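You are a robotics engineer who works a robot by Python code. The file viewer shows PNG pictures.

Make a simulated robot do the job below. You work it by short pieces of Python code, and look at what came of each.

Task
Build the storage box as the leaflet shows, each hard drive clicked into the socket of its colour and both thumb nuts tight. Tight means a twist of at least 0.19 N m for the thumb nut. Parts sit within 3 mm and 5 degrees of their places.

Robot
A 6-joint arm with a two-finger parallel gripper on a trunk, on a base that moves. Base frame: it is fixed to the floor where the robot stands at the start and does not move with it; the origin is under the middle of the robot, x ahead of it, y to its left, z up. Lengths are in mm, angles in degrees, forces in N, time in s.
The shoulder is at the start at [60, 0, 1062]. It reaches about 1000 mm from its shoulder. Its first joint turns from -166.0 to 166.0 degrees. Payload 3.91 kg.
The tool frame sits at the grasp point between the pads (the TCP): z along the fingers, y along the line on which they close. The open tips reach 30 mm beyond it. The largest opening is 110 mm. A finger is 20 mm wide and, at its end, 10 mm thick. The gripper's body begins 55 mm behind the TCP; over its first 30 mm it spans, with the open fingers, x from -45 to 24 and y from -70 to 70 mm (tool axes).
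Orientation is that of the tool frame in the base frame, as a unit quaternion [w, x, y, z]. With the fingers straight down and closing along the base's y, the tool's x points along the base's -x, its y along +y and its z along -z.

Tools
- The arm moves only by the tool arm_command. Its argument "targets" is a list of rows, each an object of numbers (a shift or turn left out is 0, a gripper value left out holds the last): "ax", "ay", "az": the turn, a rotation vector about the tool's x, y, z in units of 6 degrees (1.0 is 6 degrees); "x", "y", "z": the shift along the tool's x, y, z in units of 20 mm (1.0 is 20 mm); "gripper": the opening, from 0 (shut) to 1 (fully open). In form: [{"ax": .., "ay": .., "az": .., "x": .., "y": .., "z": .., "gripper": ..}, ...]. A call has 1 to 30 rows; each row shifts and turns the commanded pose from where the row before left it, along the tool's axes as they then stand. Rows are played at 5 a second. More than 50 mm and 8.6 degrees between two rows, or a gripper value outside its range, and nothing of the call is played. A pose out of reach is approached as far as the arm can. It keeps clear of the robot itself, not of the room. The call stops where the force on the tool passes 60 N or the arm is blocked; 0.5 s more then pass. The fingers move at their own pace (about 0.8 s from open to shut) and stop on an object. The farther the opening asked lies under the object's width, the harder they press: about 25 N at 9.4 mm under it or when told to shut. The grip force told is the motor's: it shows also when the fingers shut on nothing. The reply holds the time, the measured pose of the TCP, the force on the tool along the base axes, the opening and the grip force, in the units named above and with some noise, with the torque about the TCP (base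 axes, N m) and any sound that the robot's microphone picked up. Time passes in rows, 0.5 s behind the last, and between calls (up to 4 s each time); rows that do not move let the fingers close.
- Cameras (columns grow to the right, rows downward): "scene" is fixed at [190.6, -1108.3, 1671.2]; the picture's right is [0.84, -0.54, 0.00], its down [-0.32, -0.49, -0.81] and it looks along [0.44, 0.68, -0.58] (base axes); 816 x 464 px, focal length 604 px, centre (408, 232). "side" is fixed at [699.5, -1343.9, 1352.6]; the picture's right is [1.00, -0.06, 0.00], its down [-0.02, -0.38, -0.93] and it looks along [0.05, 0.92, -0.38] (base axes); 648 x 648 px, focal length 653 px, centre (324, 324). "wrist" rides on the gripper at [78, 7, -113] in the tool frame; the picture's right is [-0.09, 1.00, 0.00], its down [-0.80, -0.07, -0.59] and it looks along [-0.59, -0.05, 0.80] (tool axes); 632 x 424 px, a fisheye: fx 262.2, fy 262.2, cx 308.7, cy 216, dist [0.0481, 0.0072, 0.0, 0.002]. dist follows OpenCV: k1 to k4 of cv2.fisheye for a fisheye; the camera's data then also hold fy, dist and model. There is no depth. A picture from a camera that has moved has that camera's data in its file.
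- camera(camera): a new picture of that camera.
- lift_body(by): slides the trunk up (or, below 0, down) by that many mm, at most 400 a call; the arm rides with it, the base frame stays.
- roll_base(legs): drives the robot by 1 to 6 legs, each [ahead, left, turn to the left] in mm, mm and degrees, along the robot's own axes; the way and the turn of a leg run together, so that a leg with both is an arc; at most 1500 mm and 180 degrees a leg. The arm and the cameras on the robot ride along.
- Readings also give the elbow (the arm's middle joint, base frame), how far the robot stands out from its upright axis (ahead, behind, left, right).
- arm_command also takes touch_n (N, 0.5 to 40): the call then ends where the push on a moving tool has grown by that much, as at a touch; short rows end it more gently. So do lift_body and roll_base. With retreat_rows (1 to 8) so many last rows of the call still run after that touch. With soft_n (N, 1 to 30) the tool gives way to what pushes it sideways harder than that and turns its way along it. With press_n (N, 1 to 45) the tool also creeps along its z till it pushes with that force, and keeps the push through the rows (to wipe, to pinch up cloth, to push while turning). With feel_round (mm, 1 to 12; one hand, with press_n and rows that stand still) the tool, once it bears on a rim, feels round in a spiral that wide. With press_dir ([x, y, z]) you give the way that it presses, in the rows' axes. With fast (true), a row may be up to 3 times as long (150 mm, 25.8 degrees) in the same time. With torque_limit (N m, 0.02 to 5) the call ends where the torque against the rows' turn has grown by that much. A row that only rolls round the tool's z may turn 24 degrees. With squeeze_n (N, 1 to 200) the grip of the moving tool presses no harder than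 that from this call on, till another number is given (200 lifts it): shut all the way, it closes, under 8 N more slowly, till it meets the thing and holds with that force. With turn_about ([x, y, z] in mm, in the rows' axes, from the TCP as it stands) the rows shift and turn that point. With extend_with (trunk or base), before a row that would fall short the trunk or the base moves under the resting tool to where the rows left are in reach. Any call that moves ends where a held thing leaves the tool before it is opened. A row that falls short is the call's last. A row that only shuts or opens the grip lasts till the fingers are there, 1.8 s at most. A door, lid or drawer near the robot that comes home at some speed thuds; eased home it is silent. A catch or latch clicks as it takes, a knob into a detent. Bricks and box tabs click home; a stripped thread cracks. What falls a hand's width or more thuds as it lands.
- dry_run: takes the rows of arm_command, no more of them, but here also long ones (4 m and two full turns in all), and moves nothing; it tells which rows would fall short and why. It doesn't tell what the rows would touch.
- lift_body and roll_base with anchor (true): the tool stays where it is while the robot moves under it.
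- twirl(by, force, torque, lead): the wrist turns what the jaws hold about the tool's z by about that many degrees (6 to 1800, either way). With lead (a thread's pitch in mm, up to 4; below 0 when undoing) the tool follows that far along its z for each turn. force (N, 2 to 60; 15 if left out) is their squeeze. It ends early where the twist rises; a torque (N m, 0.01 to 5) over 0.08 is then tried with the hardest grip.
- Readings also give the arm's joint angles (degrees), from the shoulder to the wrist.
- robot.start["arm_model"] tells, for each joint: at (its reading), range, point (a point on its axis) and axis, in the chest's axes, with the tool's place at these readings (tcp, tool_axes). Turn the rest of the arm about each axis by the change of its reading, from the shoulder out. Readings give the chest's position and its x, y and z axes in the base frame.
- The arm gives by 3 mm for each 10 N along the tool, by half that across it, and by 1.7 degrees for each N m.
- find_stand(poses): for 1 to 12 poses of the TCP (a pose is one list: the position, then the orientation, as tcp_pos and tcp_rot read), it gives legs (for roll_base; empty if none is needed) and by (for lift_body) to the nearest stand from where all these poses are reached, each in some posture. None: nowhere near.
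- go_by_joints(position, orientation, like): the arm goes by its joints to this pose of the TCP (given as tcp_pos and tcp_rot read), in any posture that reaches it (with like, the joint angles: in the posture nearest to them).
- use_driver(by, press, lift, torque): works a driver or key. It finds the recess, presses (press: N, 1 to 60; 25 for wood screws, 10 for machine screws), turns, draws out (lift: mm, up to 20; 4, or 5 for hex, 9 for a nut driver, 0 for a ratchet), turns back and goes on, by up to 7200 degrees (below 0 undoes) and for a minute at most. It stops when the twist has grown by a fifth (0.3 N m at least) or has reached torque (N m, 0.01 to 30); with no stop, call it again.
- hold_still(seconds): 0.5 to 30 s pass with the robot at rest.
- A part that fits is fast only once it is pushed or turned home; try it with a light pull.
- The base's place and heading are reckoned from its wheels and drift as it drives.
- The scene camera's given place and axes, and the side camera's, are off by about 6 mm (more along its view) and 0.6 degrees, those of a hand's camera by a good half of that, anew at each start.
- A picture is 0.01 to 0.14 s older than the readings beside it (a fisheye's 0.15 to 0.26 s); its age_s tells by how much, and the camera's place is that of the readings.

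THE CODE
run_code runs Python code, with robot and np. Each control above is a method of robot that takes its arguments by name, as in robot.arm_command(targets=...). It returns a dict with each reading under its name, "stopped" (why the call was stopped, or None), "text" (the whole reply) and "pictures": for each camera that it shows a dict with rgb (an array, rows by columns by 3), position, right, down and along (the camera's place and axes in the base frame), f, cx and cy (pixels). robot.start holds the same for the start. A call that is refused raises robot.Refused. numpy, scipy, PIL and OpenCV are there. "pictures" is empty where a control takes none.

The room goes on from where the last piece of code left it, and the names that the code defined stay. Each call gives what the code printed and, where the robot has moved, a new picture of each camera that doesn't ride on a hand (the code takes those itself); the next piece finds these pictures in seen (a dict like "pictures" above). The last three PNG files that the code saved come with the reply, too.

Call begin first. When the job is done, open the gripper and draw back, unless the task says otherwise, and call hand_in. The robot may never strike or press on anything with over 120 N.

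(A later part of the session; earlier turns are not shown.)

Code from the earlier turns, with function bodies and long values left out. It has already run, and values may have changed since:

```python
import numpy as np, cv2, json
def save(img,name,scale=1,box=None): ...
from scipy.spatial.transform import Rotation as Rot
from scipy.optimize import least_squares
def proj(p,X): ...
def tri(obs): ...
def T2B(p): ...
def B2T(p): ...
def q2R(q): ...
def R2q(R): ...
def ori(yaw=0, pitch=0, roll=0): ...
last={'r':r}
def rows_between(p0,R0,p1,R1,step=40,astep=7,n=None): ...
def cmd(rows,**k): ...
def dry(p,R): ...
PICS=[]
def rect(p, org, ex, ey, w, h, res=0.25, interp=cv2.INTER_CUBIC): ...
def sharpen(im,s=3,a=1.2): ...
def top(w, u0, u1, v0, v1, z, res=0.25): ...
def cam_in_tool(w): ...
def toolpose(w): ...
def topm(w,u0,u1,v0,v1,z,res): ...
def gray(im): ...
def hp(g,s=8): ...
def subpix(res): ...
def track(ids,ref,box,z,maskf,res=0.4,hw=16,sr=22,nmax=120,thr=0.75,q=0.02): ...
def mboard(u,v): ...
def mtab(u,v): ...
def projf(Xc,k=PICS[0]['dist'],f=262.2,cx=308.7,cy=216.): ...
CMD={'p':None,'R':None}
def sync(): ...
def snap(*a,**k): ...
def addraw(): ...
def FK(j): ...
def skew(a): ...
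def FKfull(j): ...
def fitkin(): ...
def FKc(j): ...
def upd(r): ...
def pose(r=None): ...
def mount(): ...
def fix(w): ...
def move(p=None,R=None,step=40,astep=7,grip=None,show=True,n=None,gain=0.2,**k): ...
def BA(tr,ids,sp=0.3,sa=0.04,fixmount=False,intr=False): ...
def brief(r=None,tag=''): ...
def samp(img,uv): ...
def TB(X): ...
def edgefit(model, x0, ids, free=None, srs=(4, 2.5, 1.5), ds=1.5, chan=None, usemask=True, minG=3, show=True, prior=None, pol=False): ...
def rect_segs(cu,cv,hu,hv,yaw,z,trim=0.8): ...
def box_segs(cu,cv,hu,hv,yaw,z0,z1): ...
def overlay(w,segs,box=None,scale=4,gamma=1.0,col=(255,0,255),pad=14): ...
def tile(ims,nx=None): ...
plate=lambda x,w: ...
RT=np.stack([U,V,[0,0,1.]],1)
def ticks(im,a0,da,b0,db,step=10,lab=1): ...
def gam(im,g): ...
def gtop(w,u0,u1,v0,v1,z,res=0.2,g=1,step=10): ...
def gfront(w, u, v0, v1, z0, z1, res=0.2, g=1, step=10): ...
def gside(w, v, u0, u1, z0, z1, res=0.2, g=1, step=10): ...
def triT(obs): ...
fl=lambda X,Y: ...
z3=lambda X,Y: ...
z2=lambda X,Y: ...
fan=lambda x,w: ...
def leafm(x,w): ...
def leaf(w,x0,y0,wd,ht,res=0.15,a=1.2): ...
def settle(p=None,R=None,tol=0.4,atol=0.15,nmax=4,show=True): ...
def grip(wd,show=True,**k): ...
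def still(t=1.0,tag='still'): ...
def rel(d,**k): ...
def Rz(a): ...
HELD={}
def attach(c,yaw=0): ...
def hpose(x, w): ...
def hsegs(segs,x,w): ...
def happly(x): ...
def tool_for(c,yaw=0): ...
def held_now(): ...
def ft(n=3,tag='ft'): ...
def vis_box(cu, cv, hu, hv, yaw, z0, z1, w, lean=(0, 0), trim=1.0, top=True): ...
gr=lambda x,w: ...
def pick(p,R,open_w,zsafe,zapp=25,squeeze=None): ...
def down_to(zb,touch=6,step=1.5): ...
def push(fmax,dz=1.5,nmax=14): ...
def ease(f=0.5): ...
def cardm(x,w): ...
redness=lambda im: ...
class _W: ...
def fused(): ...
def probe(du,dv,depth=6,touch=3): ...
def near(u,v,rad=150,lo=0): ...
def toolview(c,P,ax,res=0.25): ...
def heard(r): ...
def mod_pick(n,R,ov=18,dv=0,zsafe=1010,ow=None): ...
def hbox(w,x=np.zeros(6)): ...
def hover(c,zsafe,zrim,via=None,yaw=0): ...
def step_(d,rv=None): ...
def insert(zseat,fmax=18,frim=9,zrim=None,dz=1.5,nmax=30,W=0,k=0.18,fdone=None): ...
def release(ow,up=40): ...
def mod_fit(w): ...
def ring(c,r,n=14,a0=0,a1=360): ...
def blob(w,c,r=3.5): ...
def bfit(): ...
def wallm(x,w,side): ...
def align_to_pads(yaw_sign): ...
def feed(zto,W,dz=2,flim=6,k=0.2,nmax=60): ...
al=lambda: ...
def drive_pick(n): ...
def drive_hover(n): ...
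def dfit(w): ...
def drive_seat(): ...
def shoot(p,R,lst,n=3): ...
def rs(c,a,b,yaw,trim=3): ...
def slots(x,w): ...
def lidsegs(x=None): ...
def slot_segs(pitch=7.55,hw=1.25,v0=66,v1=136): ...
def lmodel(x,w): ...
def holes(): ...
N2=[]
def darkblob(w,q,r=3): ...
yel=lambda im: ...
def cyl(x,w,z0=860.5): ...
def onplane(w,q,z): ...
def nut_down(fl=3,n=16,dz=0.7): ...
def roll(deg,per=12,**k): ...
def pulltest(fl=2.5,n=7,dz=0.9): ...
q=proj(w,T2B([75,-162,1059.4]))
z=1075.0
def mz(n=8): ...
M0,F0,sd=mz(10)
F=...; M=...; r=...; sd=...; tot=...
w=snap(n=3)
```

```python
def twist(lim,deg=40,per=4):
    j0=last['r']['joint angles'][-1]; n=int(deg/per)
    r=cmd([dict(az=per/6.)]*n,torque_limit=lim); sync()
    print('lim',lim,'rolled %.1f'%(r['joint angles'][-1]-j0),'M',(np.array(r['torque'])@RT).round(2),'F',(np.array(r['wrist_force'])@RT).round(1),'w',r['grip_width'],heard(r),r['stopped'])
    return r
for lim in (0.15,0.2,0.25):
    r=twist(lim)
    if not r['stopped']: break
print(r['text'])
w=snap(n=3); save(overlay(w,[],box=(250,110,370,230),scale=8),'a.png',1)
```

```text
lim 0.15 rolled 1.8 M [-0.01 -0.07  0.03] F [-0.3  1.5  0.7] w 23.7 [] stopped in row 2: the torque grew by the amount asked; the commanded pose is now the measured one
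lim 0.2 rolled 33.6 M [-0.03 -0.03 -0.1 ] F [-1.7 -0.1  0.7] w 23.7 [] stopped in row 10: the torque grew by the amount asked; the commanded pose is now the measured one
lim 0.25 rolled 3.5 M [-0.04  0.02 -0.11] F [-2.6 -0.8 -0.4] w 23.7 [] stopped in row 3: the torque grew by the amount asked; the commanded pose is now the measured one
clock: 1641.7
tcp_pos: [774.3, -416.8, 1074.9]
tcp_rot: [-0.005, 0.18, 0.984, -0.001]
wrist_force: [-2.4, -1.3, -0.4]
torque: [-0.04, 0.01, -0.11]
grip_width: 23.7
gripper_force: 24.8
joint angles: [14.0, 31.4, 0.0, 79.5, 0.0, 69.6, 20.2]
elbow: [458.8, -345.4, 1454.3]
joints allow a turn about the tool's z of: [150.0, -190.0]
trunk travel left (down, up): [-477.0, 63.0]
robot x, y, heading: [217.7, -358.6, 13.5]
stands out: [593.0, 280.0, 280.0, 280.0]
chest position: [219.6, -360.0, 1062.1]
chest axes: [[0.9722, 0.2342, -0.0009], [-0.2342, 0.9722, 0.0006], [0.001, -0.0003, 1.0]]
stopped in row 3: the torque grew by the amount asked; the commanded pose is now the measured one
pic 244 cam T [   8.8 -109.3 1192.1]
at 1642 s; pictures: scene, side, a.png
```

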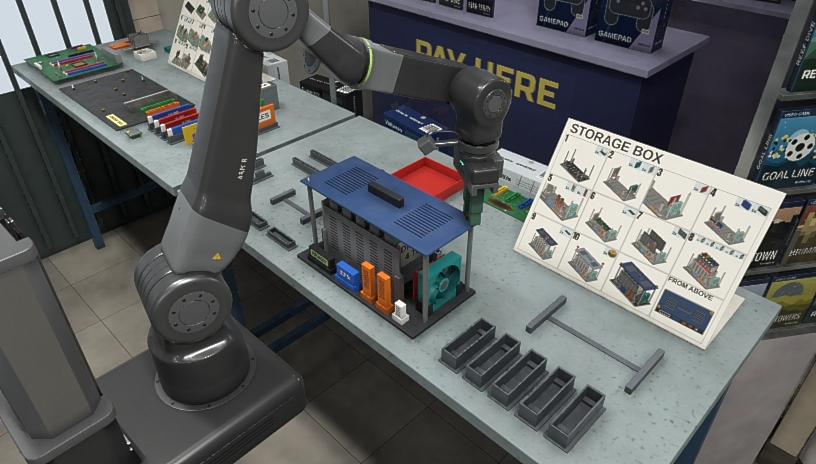

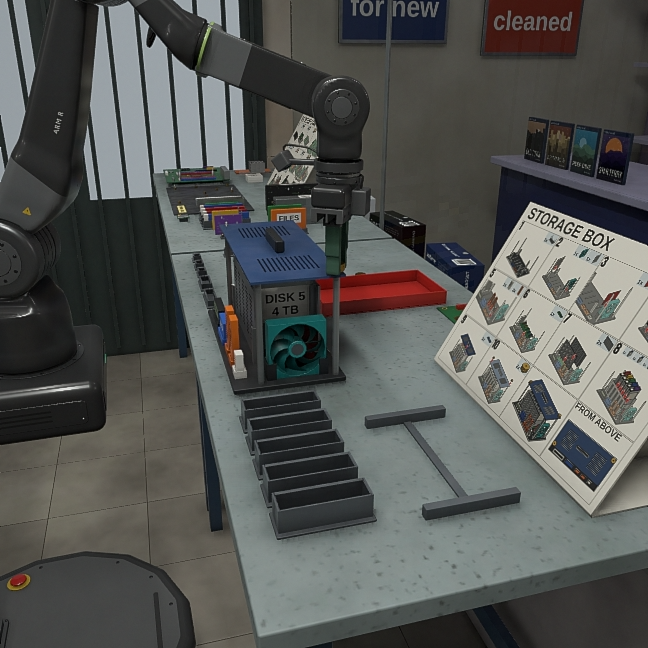

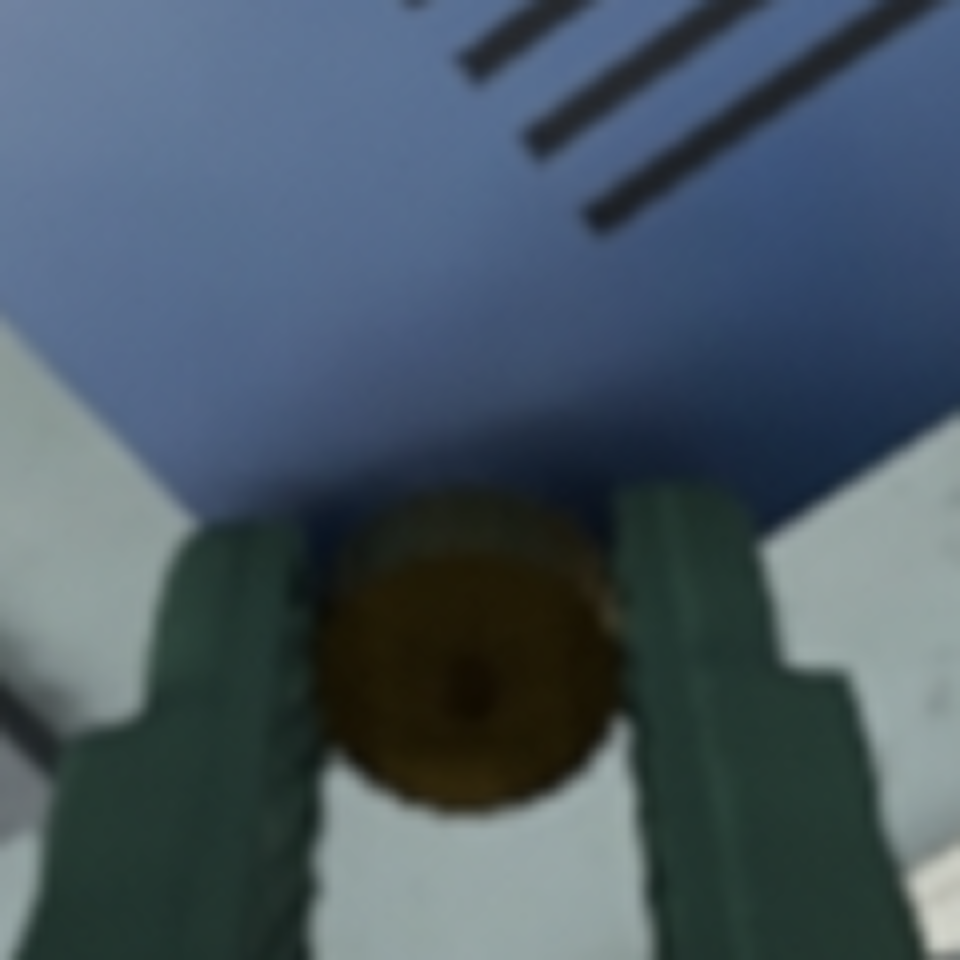

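```python
obs=[]
for i in (241,242,243,244):
    w=PICS[i]; q=proj(w,T2B([75,-162,1056])); d=darkblob(w,q,4); d=darkblob(w,d,4); obs.append((i,*d)); print(i,q.round(1),np.round(d,1))
print(triT(obs)); print(triT(obs[:2])); print(triT([obs[0],obs[2]]))
# the earlier states
for ids in [(237,238),(239,240)]:
    o=[]
    for i in ids:
        w=PICS[i]; q=proj(w,T2B([75,-162,1059])); d=darkblob(w,q,4); d=darkblob(w,d,4); o.append((i,*d))
    print(ids,triT(o))
def hz(i,z0=1056):
    w=PICS[i]; q=proj(w,T2B([75,-162,z0])); d=darkblob(w,q,4); d=np.array(darkblob(w,d,4))
    so=least_squares(lambda z: proj(w,T2B([75.0,-162.1,z[0]]))-d,[z0]); return so.x.round(2),so.fun.round(2)
for i in range(237,245): print(i,hz(i,1059 if i<241 else 1056))
def unwrap(w,c,r0=9,r1=14):
    a=np.radians(np.arange(0,360,0.5)); rr=np.arange(r0,r1,0.05)
    P=np.array(c)+np.stack([rr[:,None]*np.cos(a),rr[:,None]*np.sin(a),0*rr[:,None]*a],-1)
    uv=proj(w,TB(P.reshape(-1,3))).reshape(len(rr),len(a),2)
    im=samp(w['rgb'].astype(np.float32),uv); return np.clip(im/im.max()*255,0,255).astype(np.uint8)
ims=[]
for (i,x,y) in obs:
    c=onplane(PICS[i],(x,y),1056); ims.append(unwrap(PICS[i],c))
save(np.vstack(ims),'a.png',2)
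```

```text
241 [308.1 193.2] [307.5 193.7]
242 [309.  195.9] [309.  195.8]
243 [308.3 197.3] [308.3 197.3]
244 [307. 196.] [308.7 196.3]
(array([  75. , -161.7, 1056.2]), [[0.3, -0.5], [0.3, 0.5], [0.4, 0.3], [-1.3, -0.3]])
(array([  74.7, -162. , 1056.3]), [[0.3, 0.0], [0.3, -0.0]])
(array([  74.7, -161.9, 1056.3]), [[0.1, 0.1], [0.1, -0.1]])
(237, 238) (array([  75. , -161.4, 1058.9]), [[-0.2, -0.1], [-0.2, 0.1]])
(239, 240) (array([  75.3, -161.7, 1058.5]), [[0.7, -0.0], [0.7, -0.0]])
237 (array([1060.05]), array([-0.67,  0.  ]))
238 (array([1058.22]), array([ 0.77, -0.01]))
239 (array([1059.27]), array([ 0.23, -0.  ]))
240 (array([1057.73]), array([ 1.11, -0.  ]))
241 (array([1056.43]), array([0.71, 0.  ]))
242 (array([1056.01]), array([-0.16,  0.  ]))
243 (array([1055.95]), array([-0.22,  0.  ]))
244 (array([1056.23]), array([-1.8 , -0.01]))
at 1642 s; pictures: a.png
```

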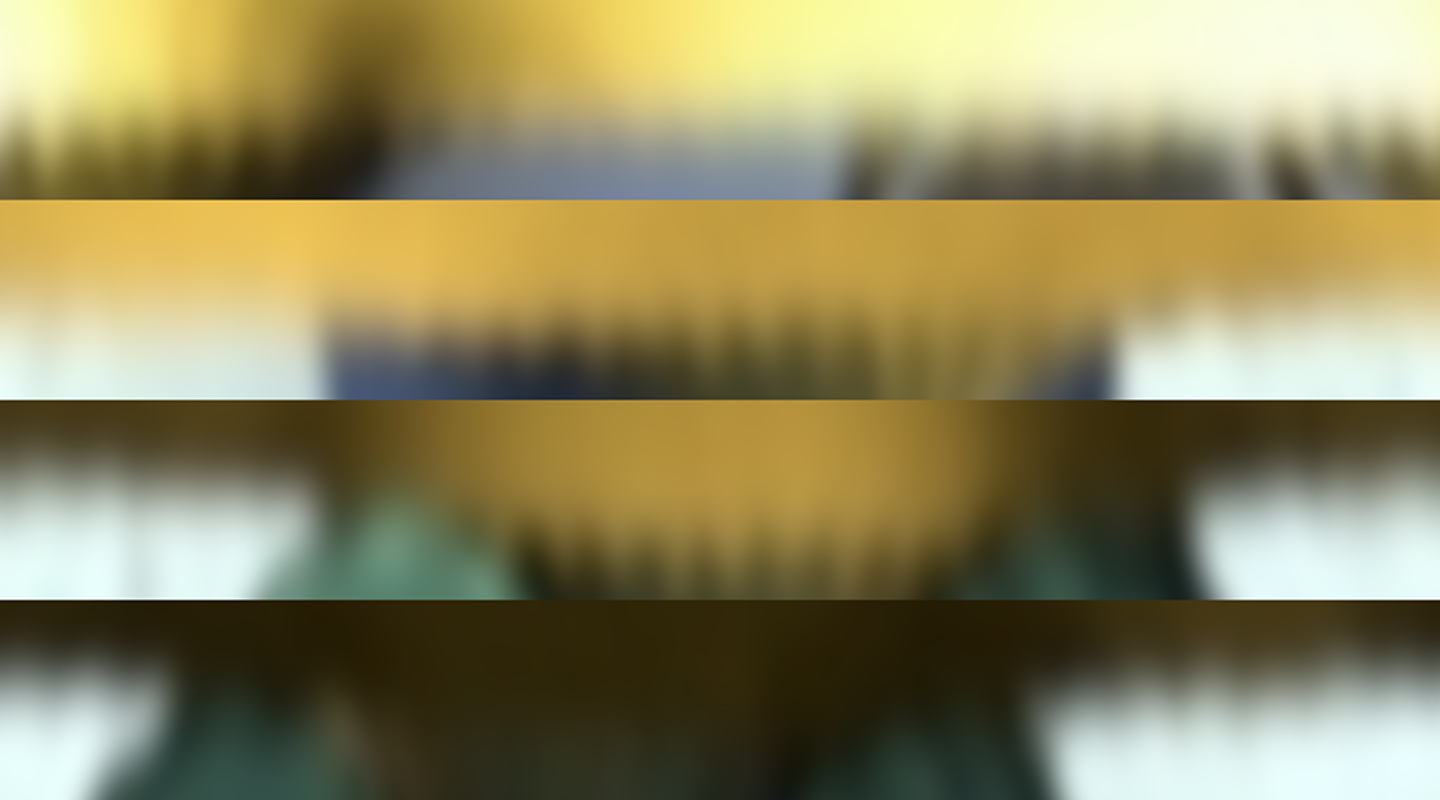

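```python
def phase(w,c0=(75,-162),z=1056.2,N=32,half=50):
    q=proj(w,T2B([c0[0],c0[1],z])); d=darkblob(w,q,4); d=darkblob(w,d,4); c=onplane(w,d,z)
    cam=B2T(w['position']); a0=np.arctan2(cam[1]-c[1],cam[0]-c[0])
    a=a0+np.radians(np.arange(-half,half,0.5)); rr=np.arange(11.0,12.4,0.1)
    P=np.array(c)+np.stack([rr[:,None]*np.cos(a),rr[:,None]*np.sin(a),0*rr[:,None]*a],-1)
    uv=proj(w,TB(P.reshape(-1,3))).reshape(len(rr),len(a),2)
    s=samp(w['rgb'].astype(np.float32),uv)[...,0].mean(0); t=a-a0; s=s-np.polyval(np.polyfit(t,s,4),t)
    win=np.hanning(len(s)); Z=(s*win*np.exp(1j*N*a)).sum()/win.sum()
    return round(float(np.degrees(np.angle(Z))/N%(360/N)),2),round(float(2*abs(Z)),2)
for i in (241,242,243,244): print(i,phase(PICS[i]),[phase(PICS[i],N=n)[1] for n in (28,30,32,34,36)])
grip(36); sync()
move([75.0,-162.0,1075],ori(35),show=False); settle([75.0,-162.0,1075],ori(35),tol=0.3)
w=snap(n=4,quiet=True); print('open',phase(w))
grip(0); w=snap(n=4,quiet=True); print('shut',phase(w),last['r']['joint angles'][-1])
for k in range(4):
    r=cmd([dict(az=4/6.)]); CMD['R']=CMD['R']@Rot.from_rotvec([0,0,np.radians(4)]).as_matrix()
    M=(np.array(r['torque'])@RT).round(2); still(0.5,tag=None)
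    w=snap(n=4,quiet=True); print(k,'j7',last['r']['joint angles'][-1],'M',M,phase(w),r['grip_width'],heard(r))
```

```text
241 (6.03, 0.33) [2.98, 1.24, 0.33, 0.43, 0.61]
242 (8.95, 0.33) [1.15, 0.11, 0.33, 0.29, 0.1]
243 (2.03, 0.17) [1.0, 0.41, 0.17, 0.16, 0.17]
244 (10.84, 0.09) [0.11, 0.1, 0.09, 0.06, 0.02]
grip t=1644 p [  75.2 -161.4 1074.7] ypr [-32.8  -0.6  -0.2] F [-0.8 -0.3 -0.5] M [-0.01 -0.01  0.  ] w 36.3 gf 0.0 
settled 3 t=1648 p [  75.2 -162.1 1075.1] ypr [35.1  0.  -0. ] F [-0.2  0.2 -0.6] M [ 0.01 -0.    0.01] w 36.3 gf 0.1 
open (7.92, 0.05)
grip t=1650 p [  75.1 -162.1 1074.8] ypr [35.1 -0.1  0.1] F [-0.3  0.5  0. ] M [ 0.01  0.02 -0.02] w 23.7 gf 25.3 
shut (3.69, 0.32) -48.0
0 j7 -44.0 M [-0.01 -0.02  0.08] (5.8, 0.1) 23.6 []
1 j7 -40.0 M [-0.   -0.11  0.16] (9.01, 0.56) 23.6 []
2 j7 -36.2 M [-0.02 -0.02  0.22] (7.73, 0.03) 23.2 []
3 j7 -32.2 M [-0.04  0.03  0.28] (8.92, 0.12) 23.5 []
at 1657 s; pictures: scene, side
```

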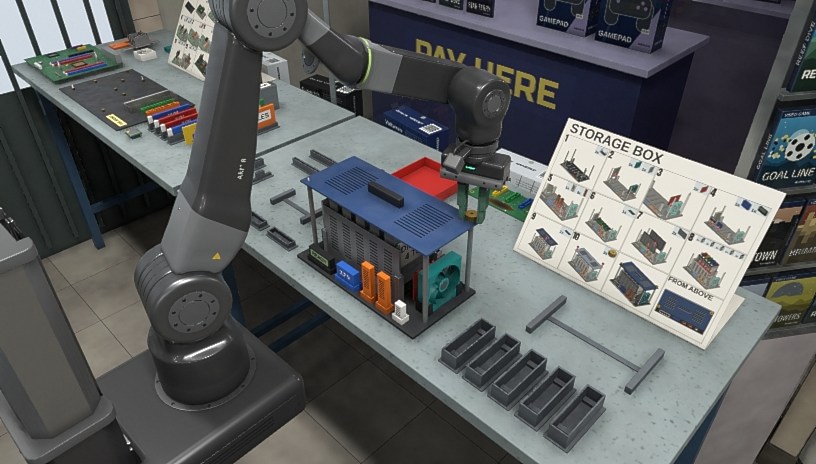

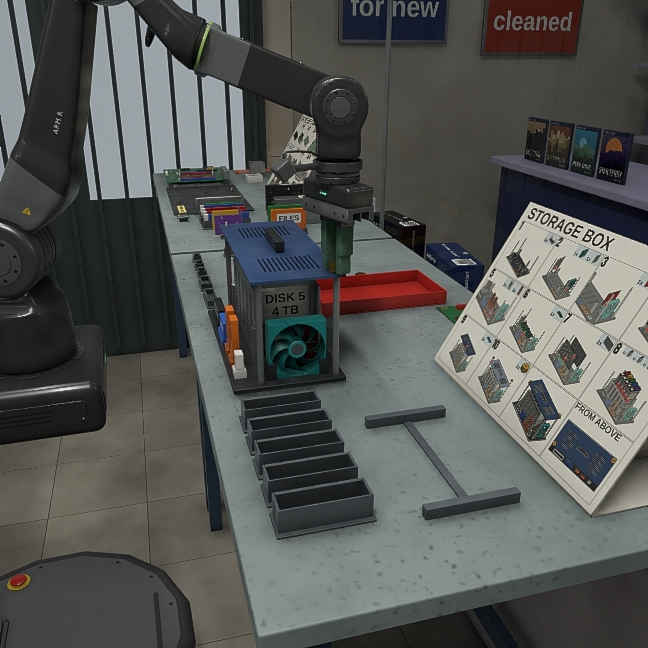

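```python
ids=sorted(PICS)[-6:] if isinstance(PICS,dict) else list(range(len(PICS)-6,len(PICS)))
for i in [241,242,243]: print(i,[phase(PICS[i],N=n)[1] for n in range(18,31)])
for i in [241,242,243,244]+ids: print(i,phase(PICS[i],N=24))
M,F,sd=mz(5); print(M.round(3),F.round(1),last['r']['grip_width'])
ims=[]
for i in ids:
    w=PICS[i]; q=proj(w,T2B([75,-162,1056])); d=darkblob(w,q,4); d=darkblob(w,d,4); ims.append(unwrap(w,onplane(w,d,1056.2))[:,300:560])
save(np.vstack(ims),'a.png',2)
```

```text
241 [1.95, 1.63, 0.82, 0.65, 1.98, 3.27, 4.19, 4.59, 4.44, 3.84, 2.98, 2.05, 1.24]
242 [0.5, 1.0, 1.57, 2.14, 2.63, 2.94, 3.0, 2.8, 2.37, 1.78, 1.15, 0.56, 0.11]
243 [1.16, 1.13, 1.16, 1.3, 1.55, 1.78, 1.9, 1.86, 1.66, 1.35, 1.0, 0.67, 0.41]
241 (10.88, 4.19)
242 (11.48, 3.0)
243 (3.02, 1.9)
244 (1.61, 0.19)
245 (12.7, 2.39)
246 (12.65, 3.06)
247 (12.49, 2.81)
248 (11.8, 2.47)
249 (9.64, 2.65)
250 (5.87, 1.87)
[-0.    0.02  0.05] [-2.  -0.7  0.1] 23.2
at 1658 s; pictures: scene, side, a.png
```

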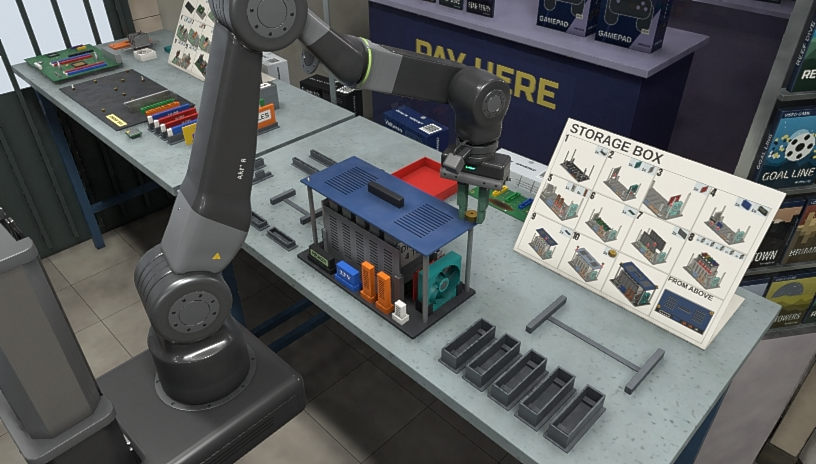

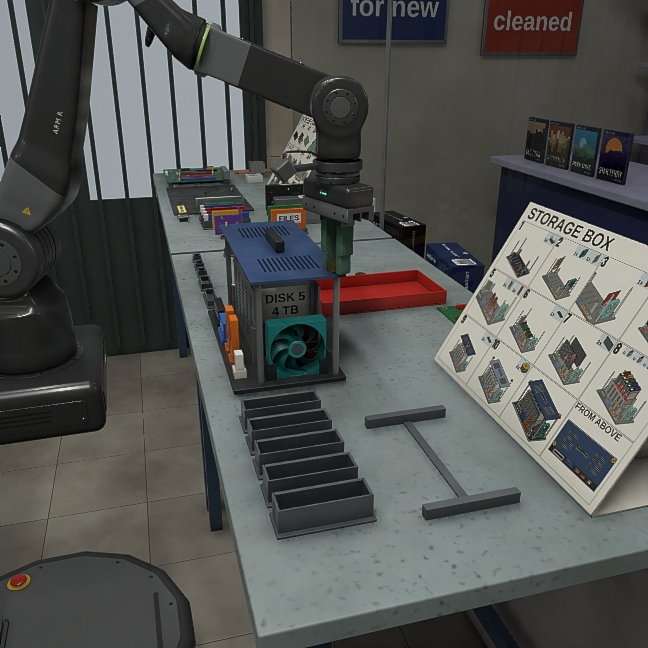

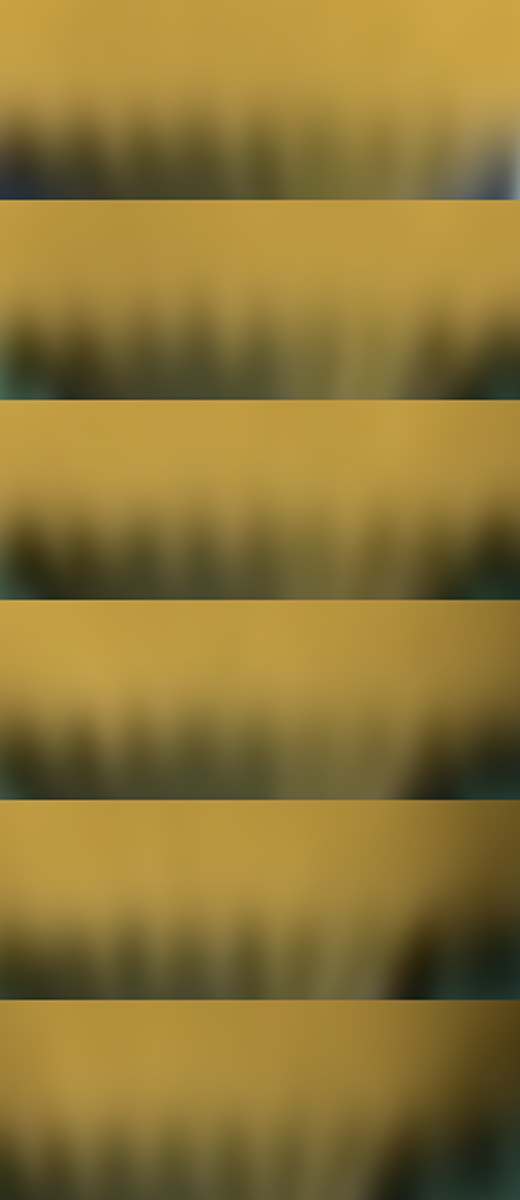

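```python
w=snap(n=4,quiet=True); print('now',phase(w,N=24))
def tstep(deg=4,c0=(75,-162)):
    r=cmd([dict(az=deg/6.)]); CMD['R']=CMD['R']@Rot.from_rotvec([0,0,np.radians(deg)]).as_matrix()
    M=[(np.array(r['torque'])@RT)[2]]; h=heard(r); wd=r['grip_width']
    r=cmd([{}]); M.append((np.array(r['torque'])@RT)[2]); h+=heard(r)
    w=snap(n=3,quiet=True); print('j7',last['r']['joint angles'][-1],'Mz',np.round(M,2),'phase',phase(w,c0,N=24),'w',wd,'F',(np.array(r['wrist_force'])@RT).round(1),h)
    return M[0]
for k in range(3):
    m=tstep()
    if m>0.34: break
```

```text
now (5.69, 1.99)
j7 -28.2 Mz [0.2  0.19] phase (2.52, 3.07) w 23.4 F [-1.4 -1.4 -0.2] []
j7 -23.9 Mz [0.15 0.09] phase (14.03, 2.91) w 23.4 F [0.6 2.1 0. ] []
j7 -20.1 Mz [0.25 0.17] phase (11.51, 1.74) w 23.4 F [ 3.1  3.5 -0.5] []
at 1664 s; pictures: scene, side
```

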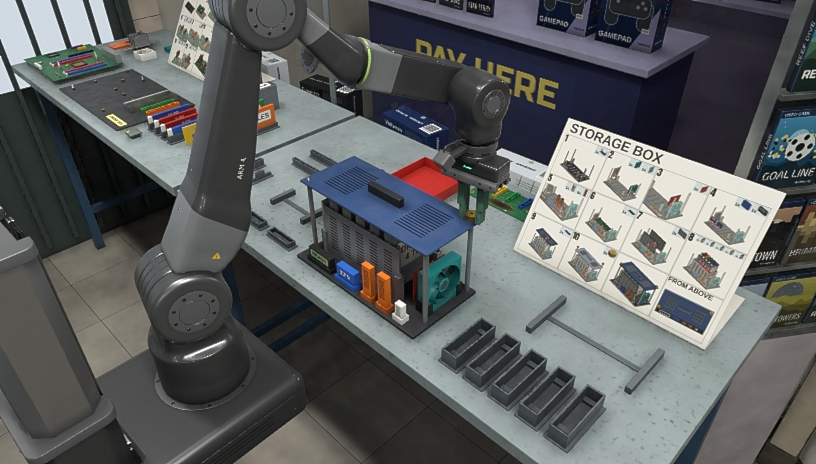

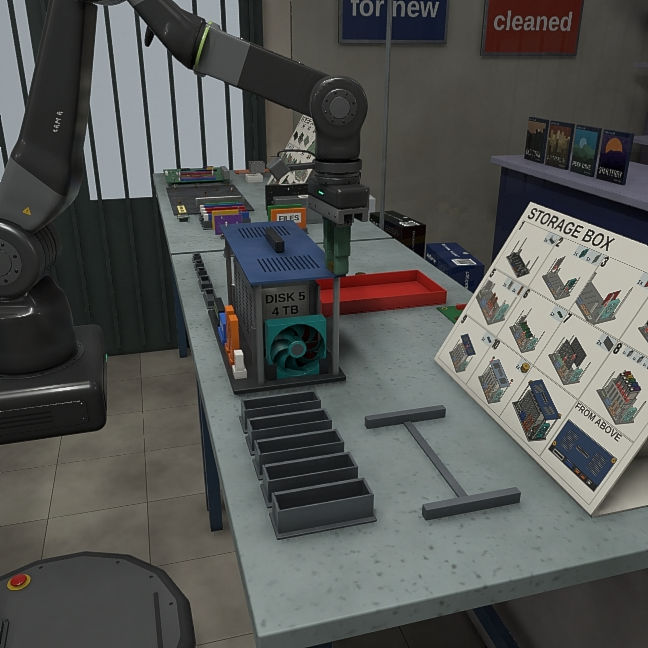

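```python
grip(34); sync()
Rk=CMD['R'].copy(); yw=np.degrees(np.arctan2(-Rk[1,0],-Rk[0,0])); print(yw)
settle([75.0,-162.0,1075],ori(yw+30),tol=0.3)
grip(0); M,F,sd=mz(4); print('base',M.round(3),F.round(1),last['r']['grip_width'])
w=snap(n=3,quiet=True); print(phase(w,N=24))
r=twist(0.27,deg=44,per=2)
w=snap(n=3,quiet=True); print(phase(w,N=24))
```

```text
grip t=1666 p [  74.5 -162.6 1075.3] ypr [7.1 0.1 0. ] F [ 0.5  0.3 -0.3] M [-0.04  0.02 -0.02] w 33.4 gf 0.0 
7.066267732757031
settled 3 t=1669 p [  75.2 -162.1 1074.2] ypr [37.4 -0.   0. ] F [-0.8 -0.8  0. ] M [-0.01  0.01 -0.02] w 33.4 gf 0.0 
grip t=1670 p [  75.2 -161.7 1074.7] ypr [37.5 -0.   0.2] F [-0.3  0.2 -0.1] M [0.07 0.   0.  ] w 23.5 gf 25.4 
base [ 0.08  0.07 -0.02] [-1.2 -1.3 -0.2] 23.5
(11.43, 1.82)
lim 0.27 rolled 10.0 M [-0.18 -0.   -0.01] F [-1.6 -0.3 -0.8] w 23.5 [] stopped in row 6: the torque grew by the amount asked; the commanded pose is now the measured one
(1.95, 3.82)
at 1675 s; pictures: scene, side
```

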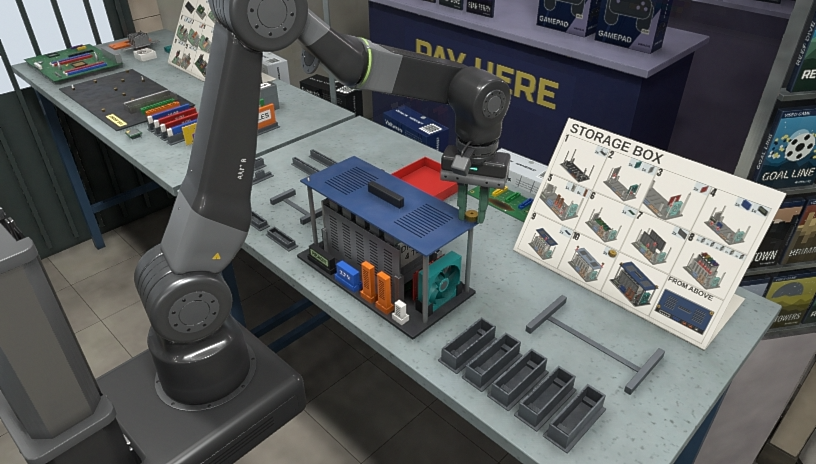

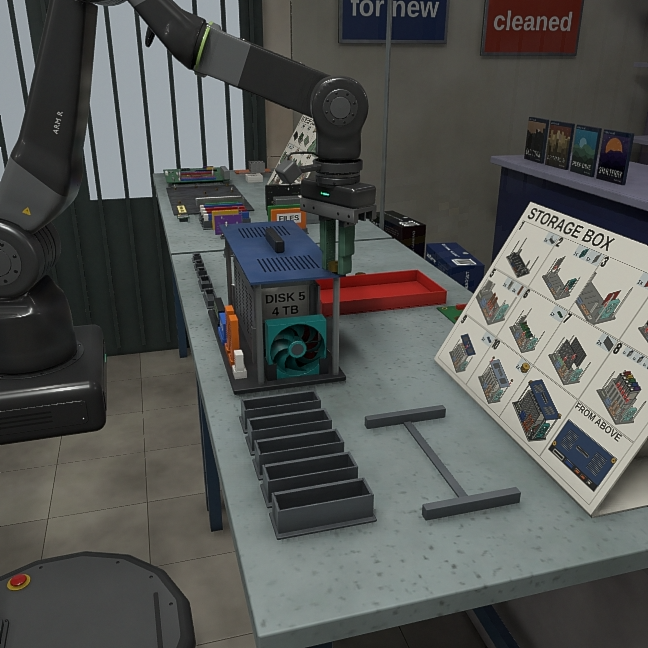

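```python
M,F,sd=mz(4); print('base',M.round(3),F.round(1),last['r']['grip_width'])
r=twist(round(0.30-M[2],2),deg=40,per=2)
w=snap(n=3,quiet=True); print(phase(w,N=24))
M,F,sd=mz(3); print('after',M.round(3),F.round(1),last['r']['grip_width'])
```

```text
base [-0.01  0.01  0.04] [-1.7 -0.   0.1] 23.5
lim 0.26 rolled 1.7 M [-0.01  0.01 -0.04] F [-2.2 -0.3  0. ] w 23.5 [] stopped in row 3: the torque grew by the amount asked; the commanded pose is now the measured one
(14.42, 2.82)
after [0.04 0.02 0.  ] [-1.5  0.1 -0.1] 23.5
at 1679 s; pictures: scene, side
```

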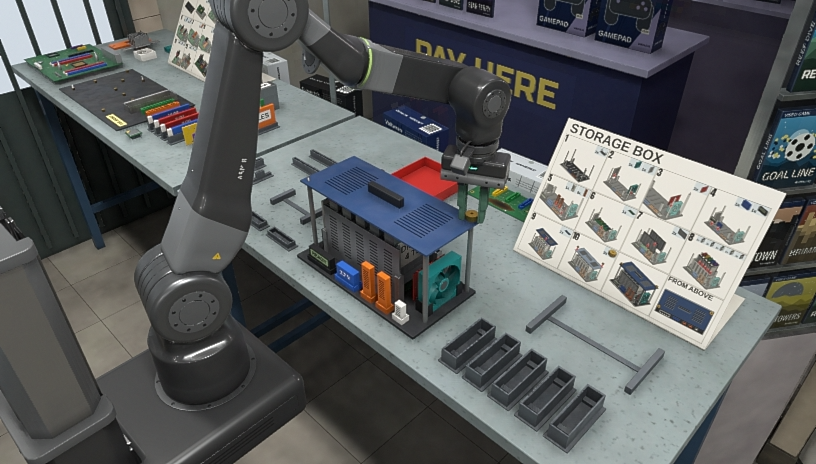

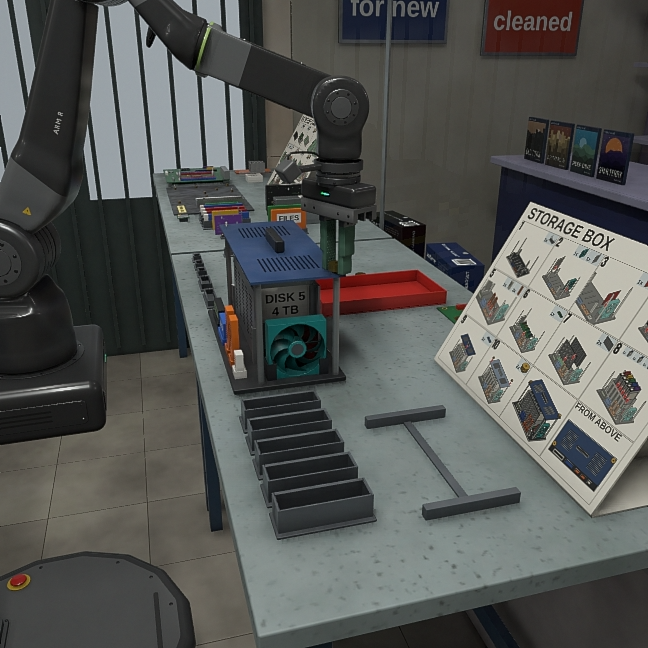

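```python
grip(40); sync(); rel([0,0,55],step=10,touch_n=5,show=False)
for i,q in [(197,(864/2,440/2)),(201,(896/2,438/2))]: print(onplane(PICS[i],q,870))
c2=onplane(PICS[197],(864/2,440/2),870)
move([c2[0]-20,c2[1],1130],ori(0),show=False,grip=50)
shoot([c2[0]-10,c2[1],1020],ori(0),N2)
w=PICS[N2[0]]; save(w['rgb'],'a.png',2); save(gtop(w,150,380,180,400,868,res=0.25),'b.png',1)
```

```text
grip t=1680 p [  76.1 -161.4 1075. ] ypr [26.4 -0.2  0.2] F [-0.8 -0.2 -0.4] M [-0.03  0.03 -0.02] w 40.4 gf 0.0 
[272.94 302.17 870.  ]
[274.74 302.22 870.  ]
pic 258 cam T [ 179.3  308.8 1137.4]
at 1689 s; pictures: scene, side, a.png, b.png
```

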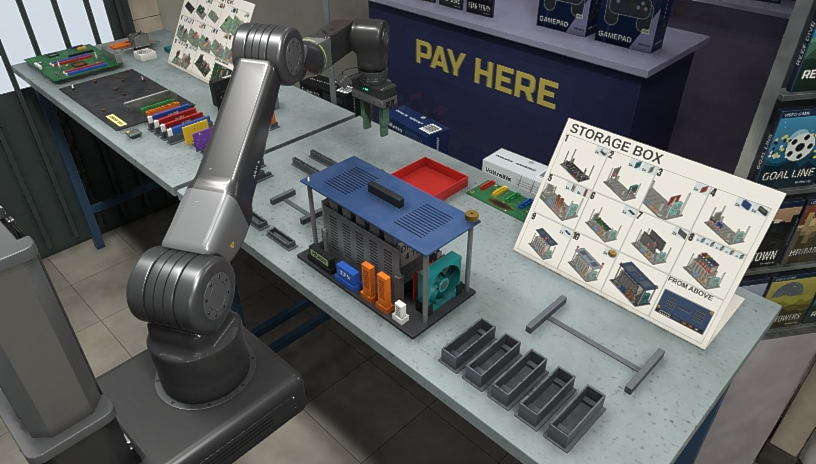

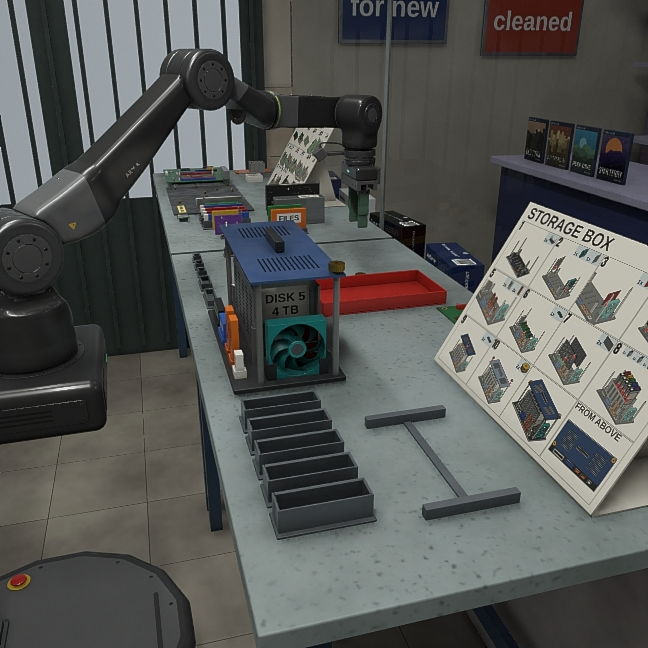

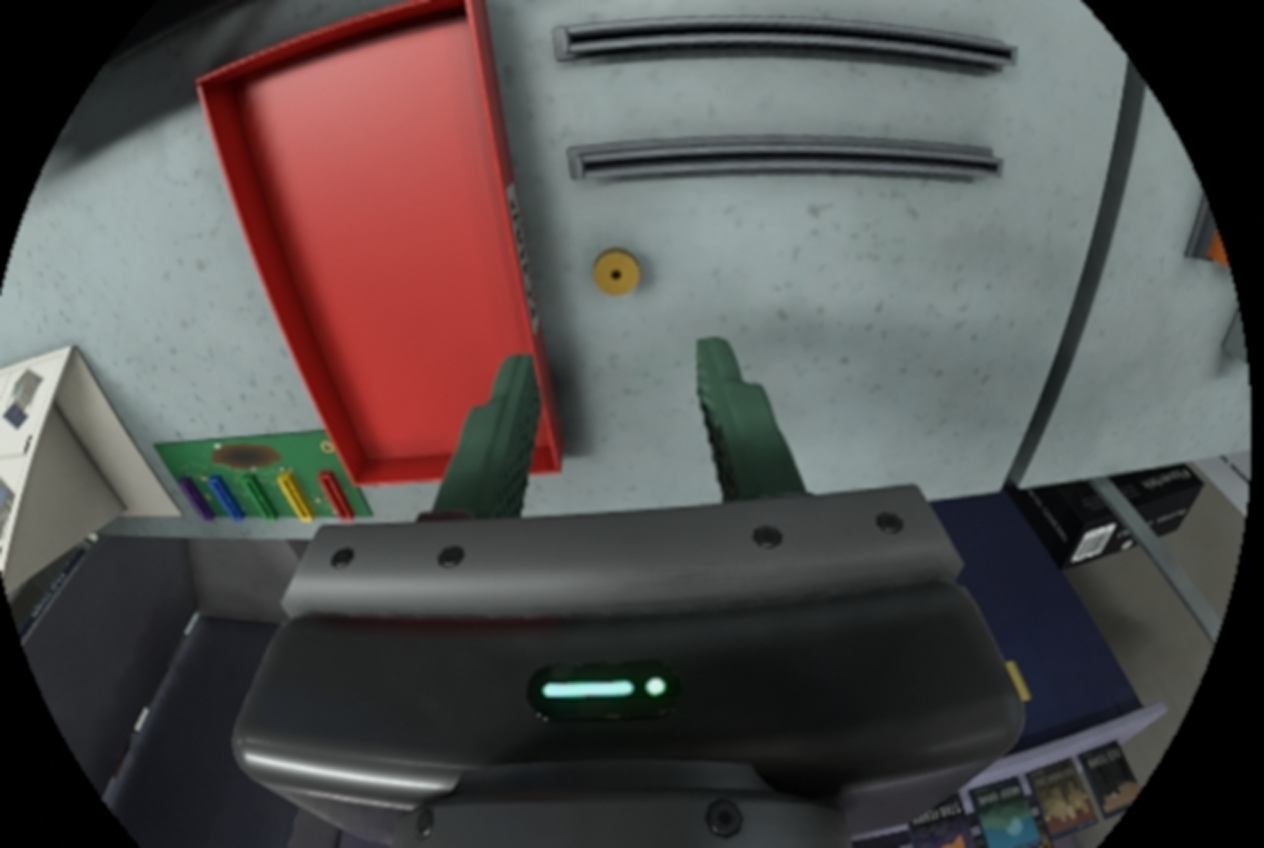

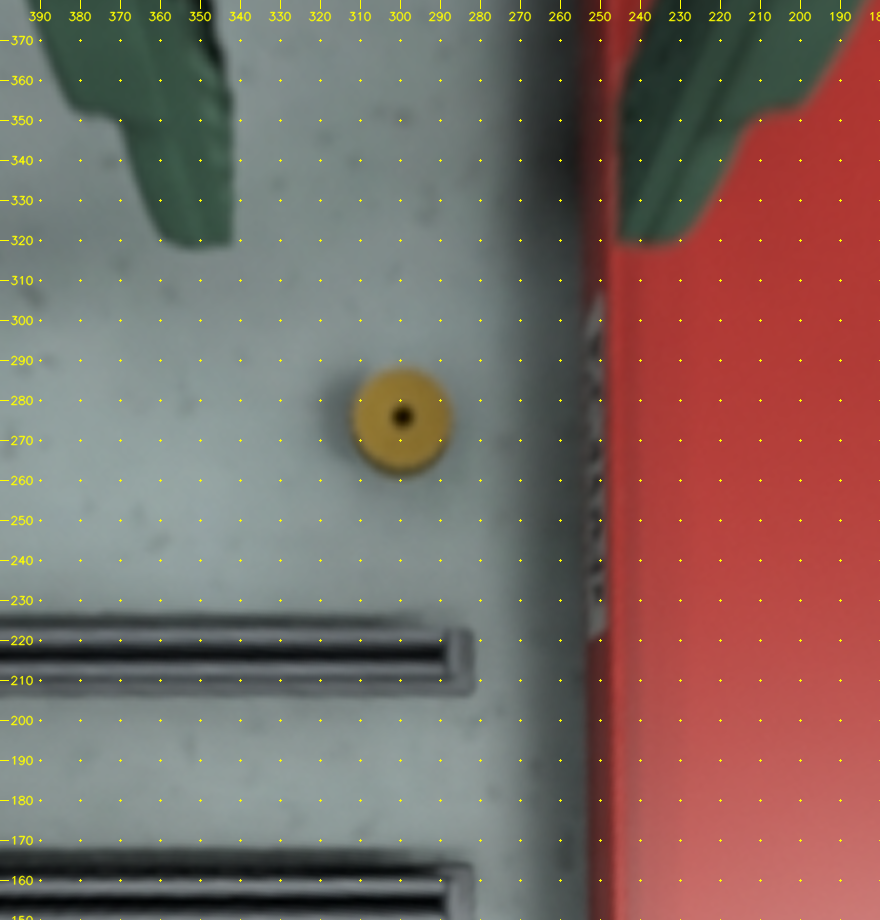

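```python
shoot([268,300,950],ori(0),N2)
shoot([273.5,300,950],ori(90),N2)
obs=[]
for i in N2:
    w=PICS[i]; q=proj(w,T2B([273.5,299.7,874.3])); d=darkblob(w,q,4); d=darkblob(w,d,4); obs.append((i,*d)); print(onplane(w,d,874.3))
X,e=triT(obs); print(X,e)
c2=np.mean([onplane(PICS[i],(x,y),874.3) for i,x,y in obs[1:]],0); print(c2)
ok=pick([c2[0],c2[1],893.2],ori(90),38,945,zapp=20); print(ok)
w=PICS[max(PICS)] if isinstance(PICS,dict) else PICS[-1]
q=proj(w,T2B(c2)); d=darkblob(w,q,5); d=darkblob(w,d,5); print(q,d,onplane(w,d,874.3))
save(overlay(w,ring(c2,2.3)+ring(c2,11.7),box=(250,130,370,230),scale=8),'a.png',1)
```

```text
pic 259 cam T [ 181.7  307.4 1064.2]
pic 260 cam T [ 266.1  215.7 1065.7]
[273.63 299.59 874.3 ]
[272.95 299.41 874.3 ]
[273.43 300.63 874.3 ]
[273.  299.7 875.4] [[0.1, -0.2], [0.4, 0.7], [0.4, -0.5]]
[273.19 300.02 874.3 ]
settled 1 t=1700 p [273.2 299.4 894. ] ypr [89.7 -0.2 -0.1] F [-0.3 -0.  -0.4] M [0.04 0.   0.02] w 37.3 gf 0.1 
grip t=1702 p [272.9 300.7 893.9] ypr [89.8 -0.2 -0. ] F [-0.  -0.1  0.1] M [-0.   -0.01 -0.02] w 23.4 gf 24.7 
still t=1703 p [272.9 300.7 893.9] ypr [89.8 -0.2 -0. ] F [ 0.2 -0.4 -0.3] M [ 0.   -0.04  0.01] w 23.4 gf 25.1 
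pic 262 cam T [ 265.2  216.  1011.4]
True
[307.44 193.47] (np.float64(308.438373570521), np.float64(194.32528589580687)) [272.64 300.69 874.3 ]
at 1703 s; pictures: scene, side, a.png
```

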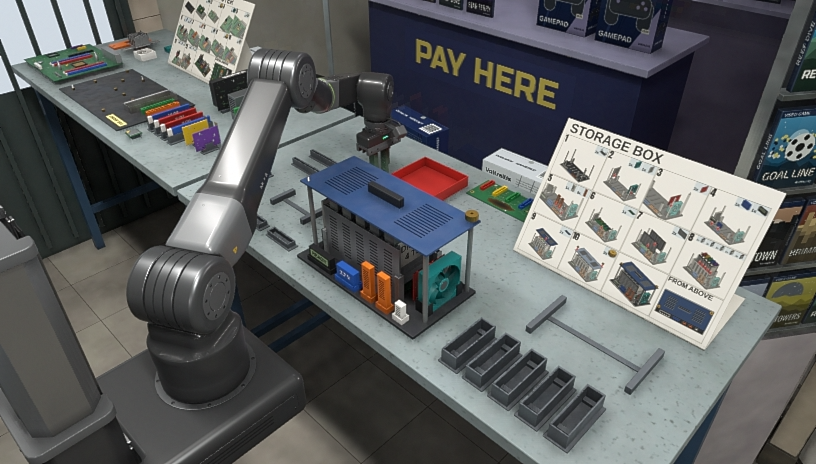

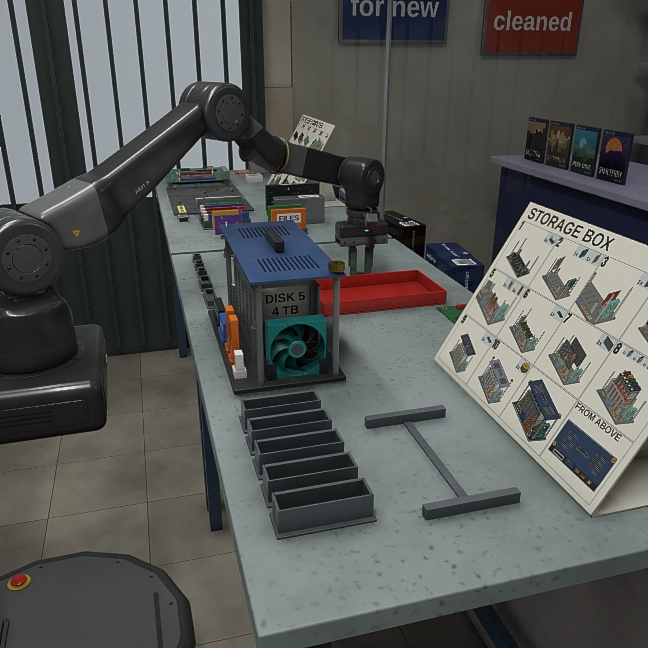

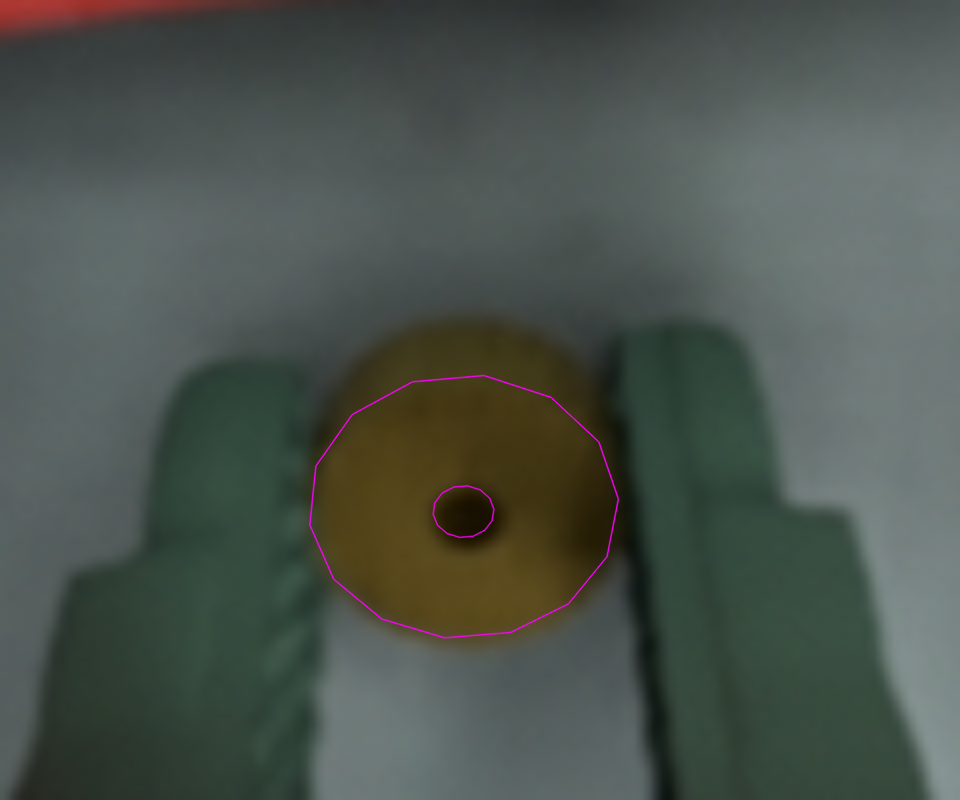

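```python
Xn=onplane(w,d,874.4)
attach([Xn[0],Xn[1],860.6],0); HELD['c'][1]=0; HELD['W']=0.4; print(HELD['c'])
rel([0,0,20],step=4,show=False)
move([255,295,1125],step=20,show=False); F=still()
FL=np.array([-44.7,162.3])
p,R=tool_for([*FL,1081],0); move([p[0],p[1],1125],R,step=25,show=False); move(p,R,step=10,show=False); settle(p,R)
w=snap(n=3); print(last['r']['joint angles'],held_now())
c=held_now()[0]
save(overlay(w,ring(c+[0,0,13.8],2.3)+ring([*FL,1050],1.6)+ring([*FL,1041.8],3),box=(250,110,370,230),scale=8),'a.png',1)
```

```text
[-0.09  0.   33.34]
still t=1708 p [ 253.3  295.7 1125. ] ypr [89.8 -0.2  0. ] F [ 0.2  0.1 -0.5] M [-0.03  0.03 -0.03] w 23.4 gf 25.4 
settled 3 t=1714 p [ -45.1  162.8 1114.5] ypr [89.8 -0.2 -0.1] F [-0.7  0.1 -0.9] M [ 0.02  0.01 -0.01] w 23.4 gf 25.3 
pic 263 cam T [ -53.    78.2 1231.9]
[-31.7, 14.0, 0.0, 96.3, -0.2, 69.7, -56.8] (array([ -45.02,  162.82, 1081.12]), array([ 0.  , -0.04, -0.05]))
at 1715 s; pictures: scene, side, a.png
```

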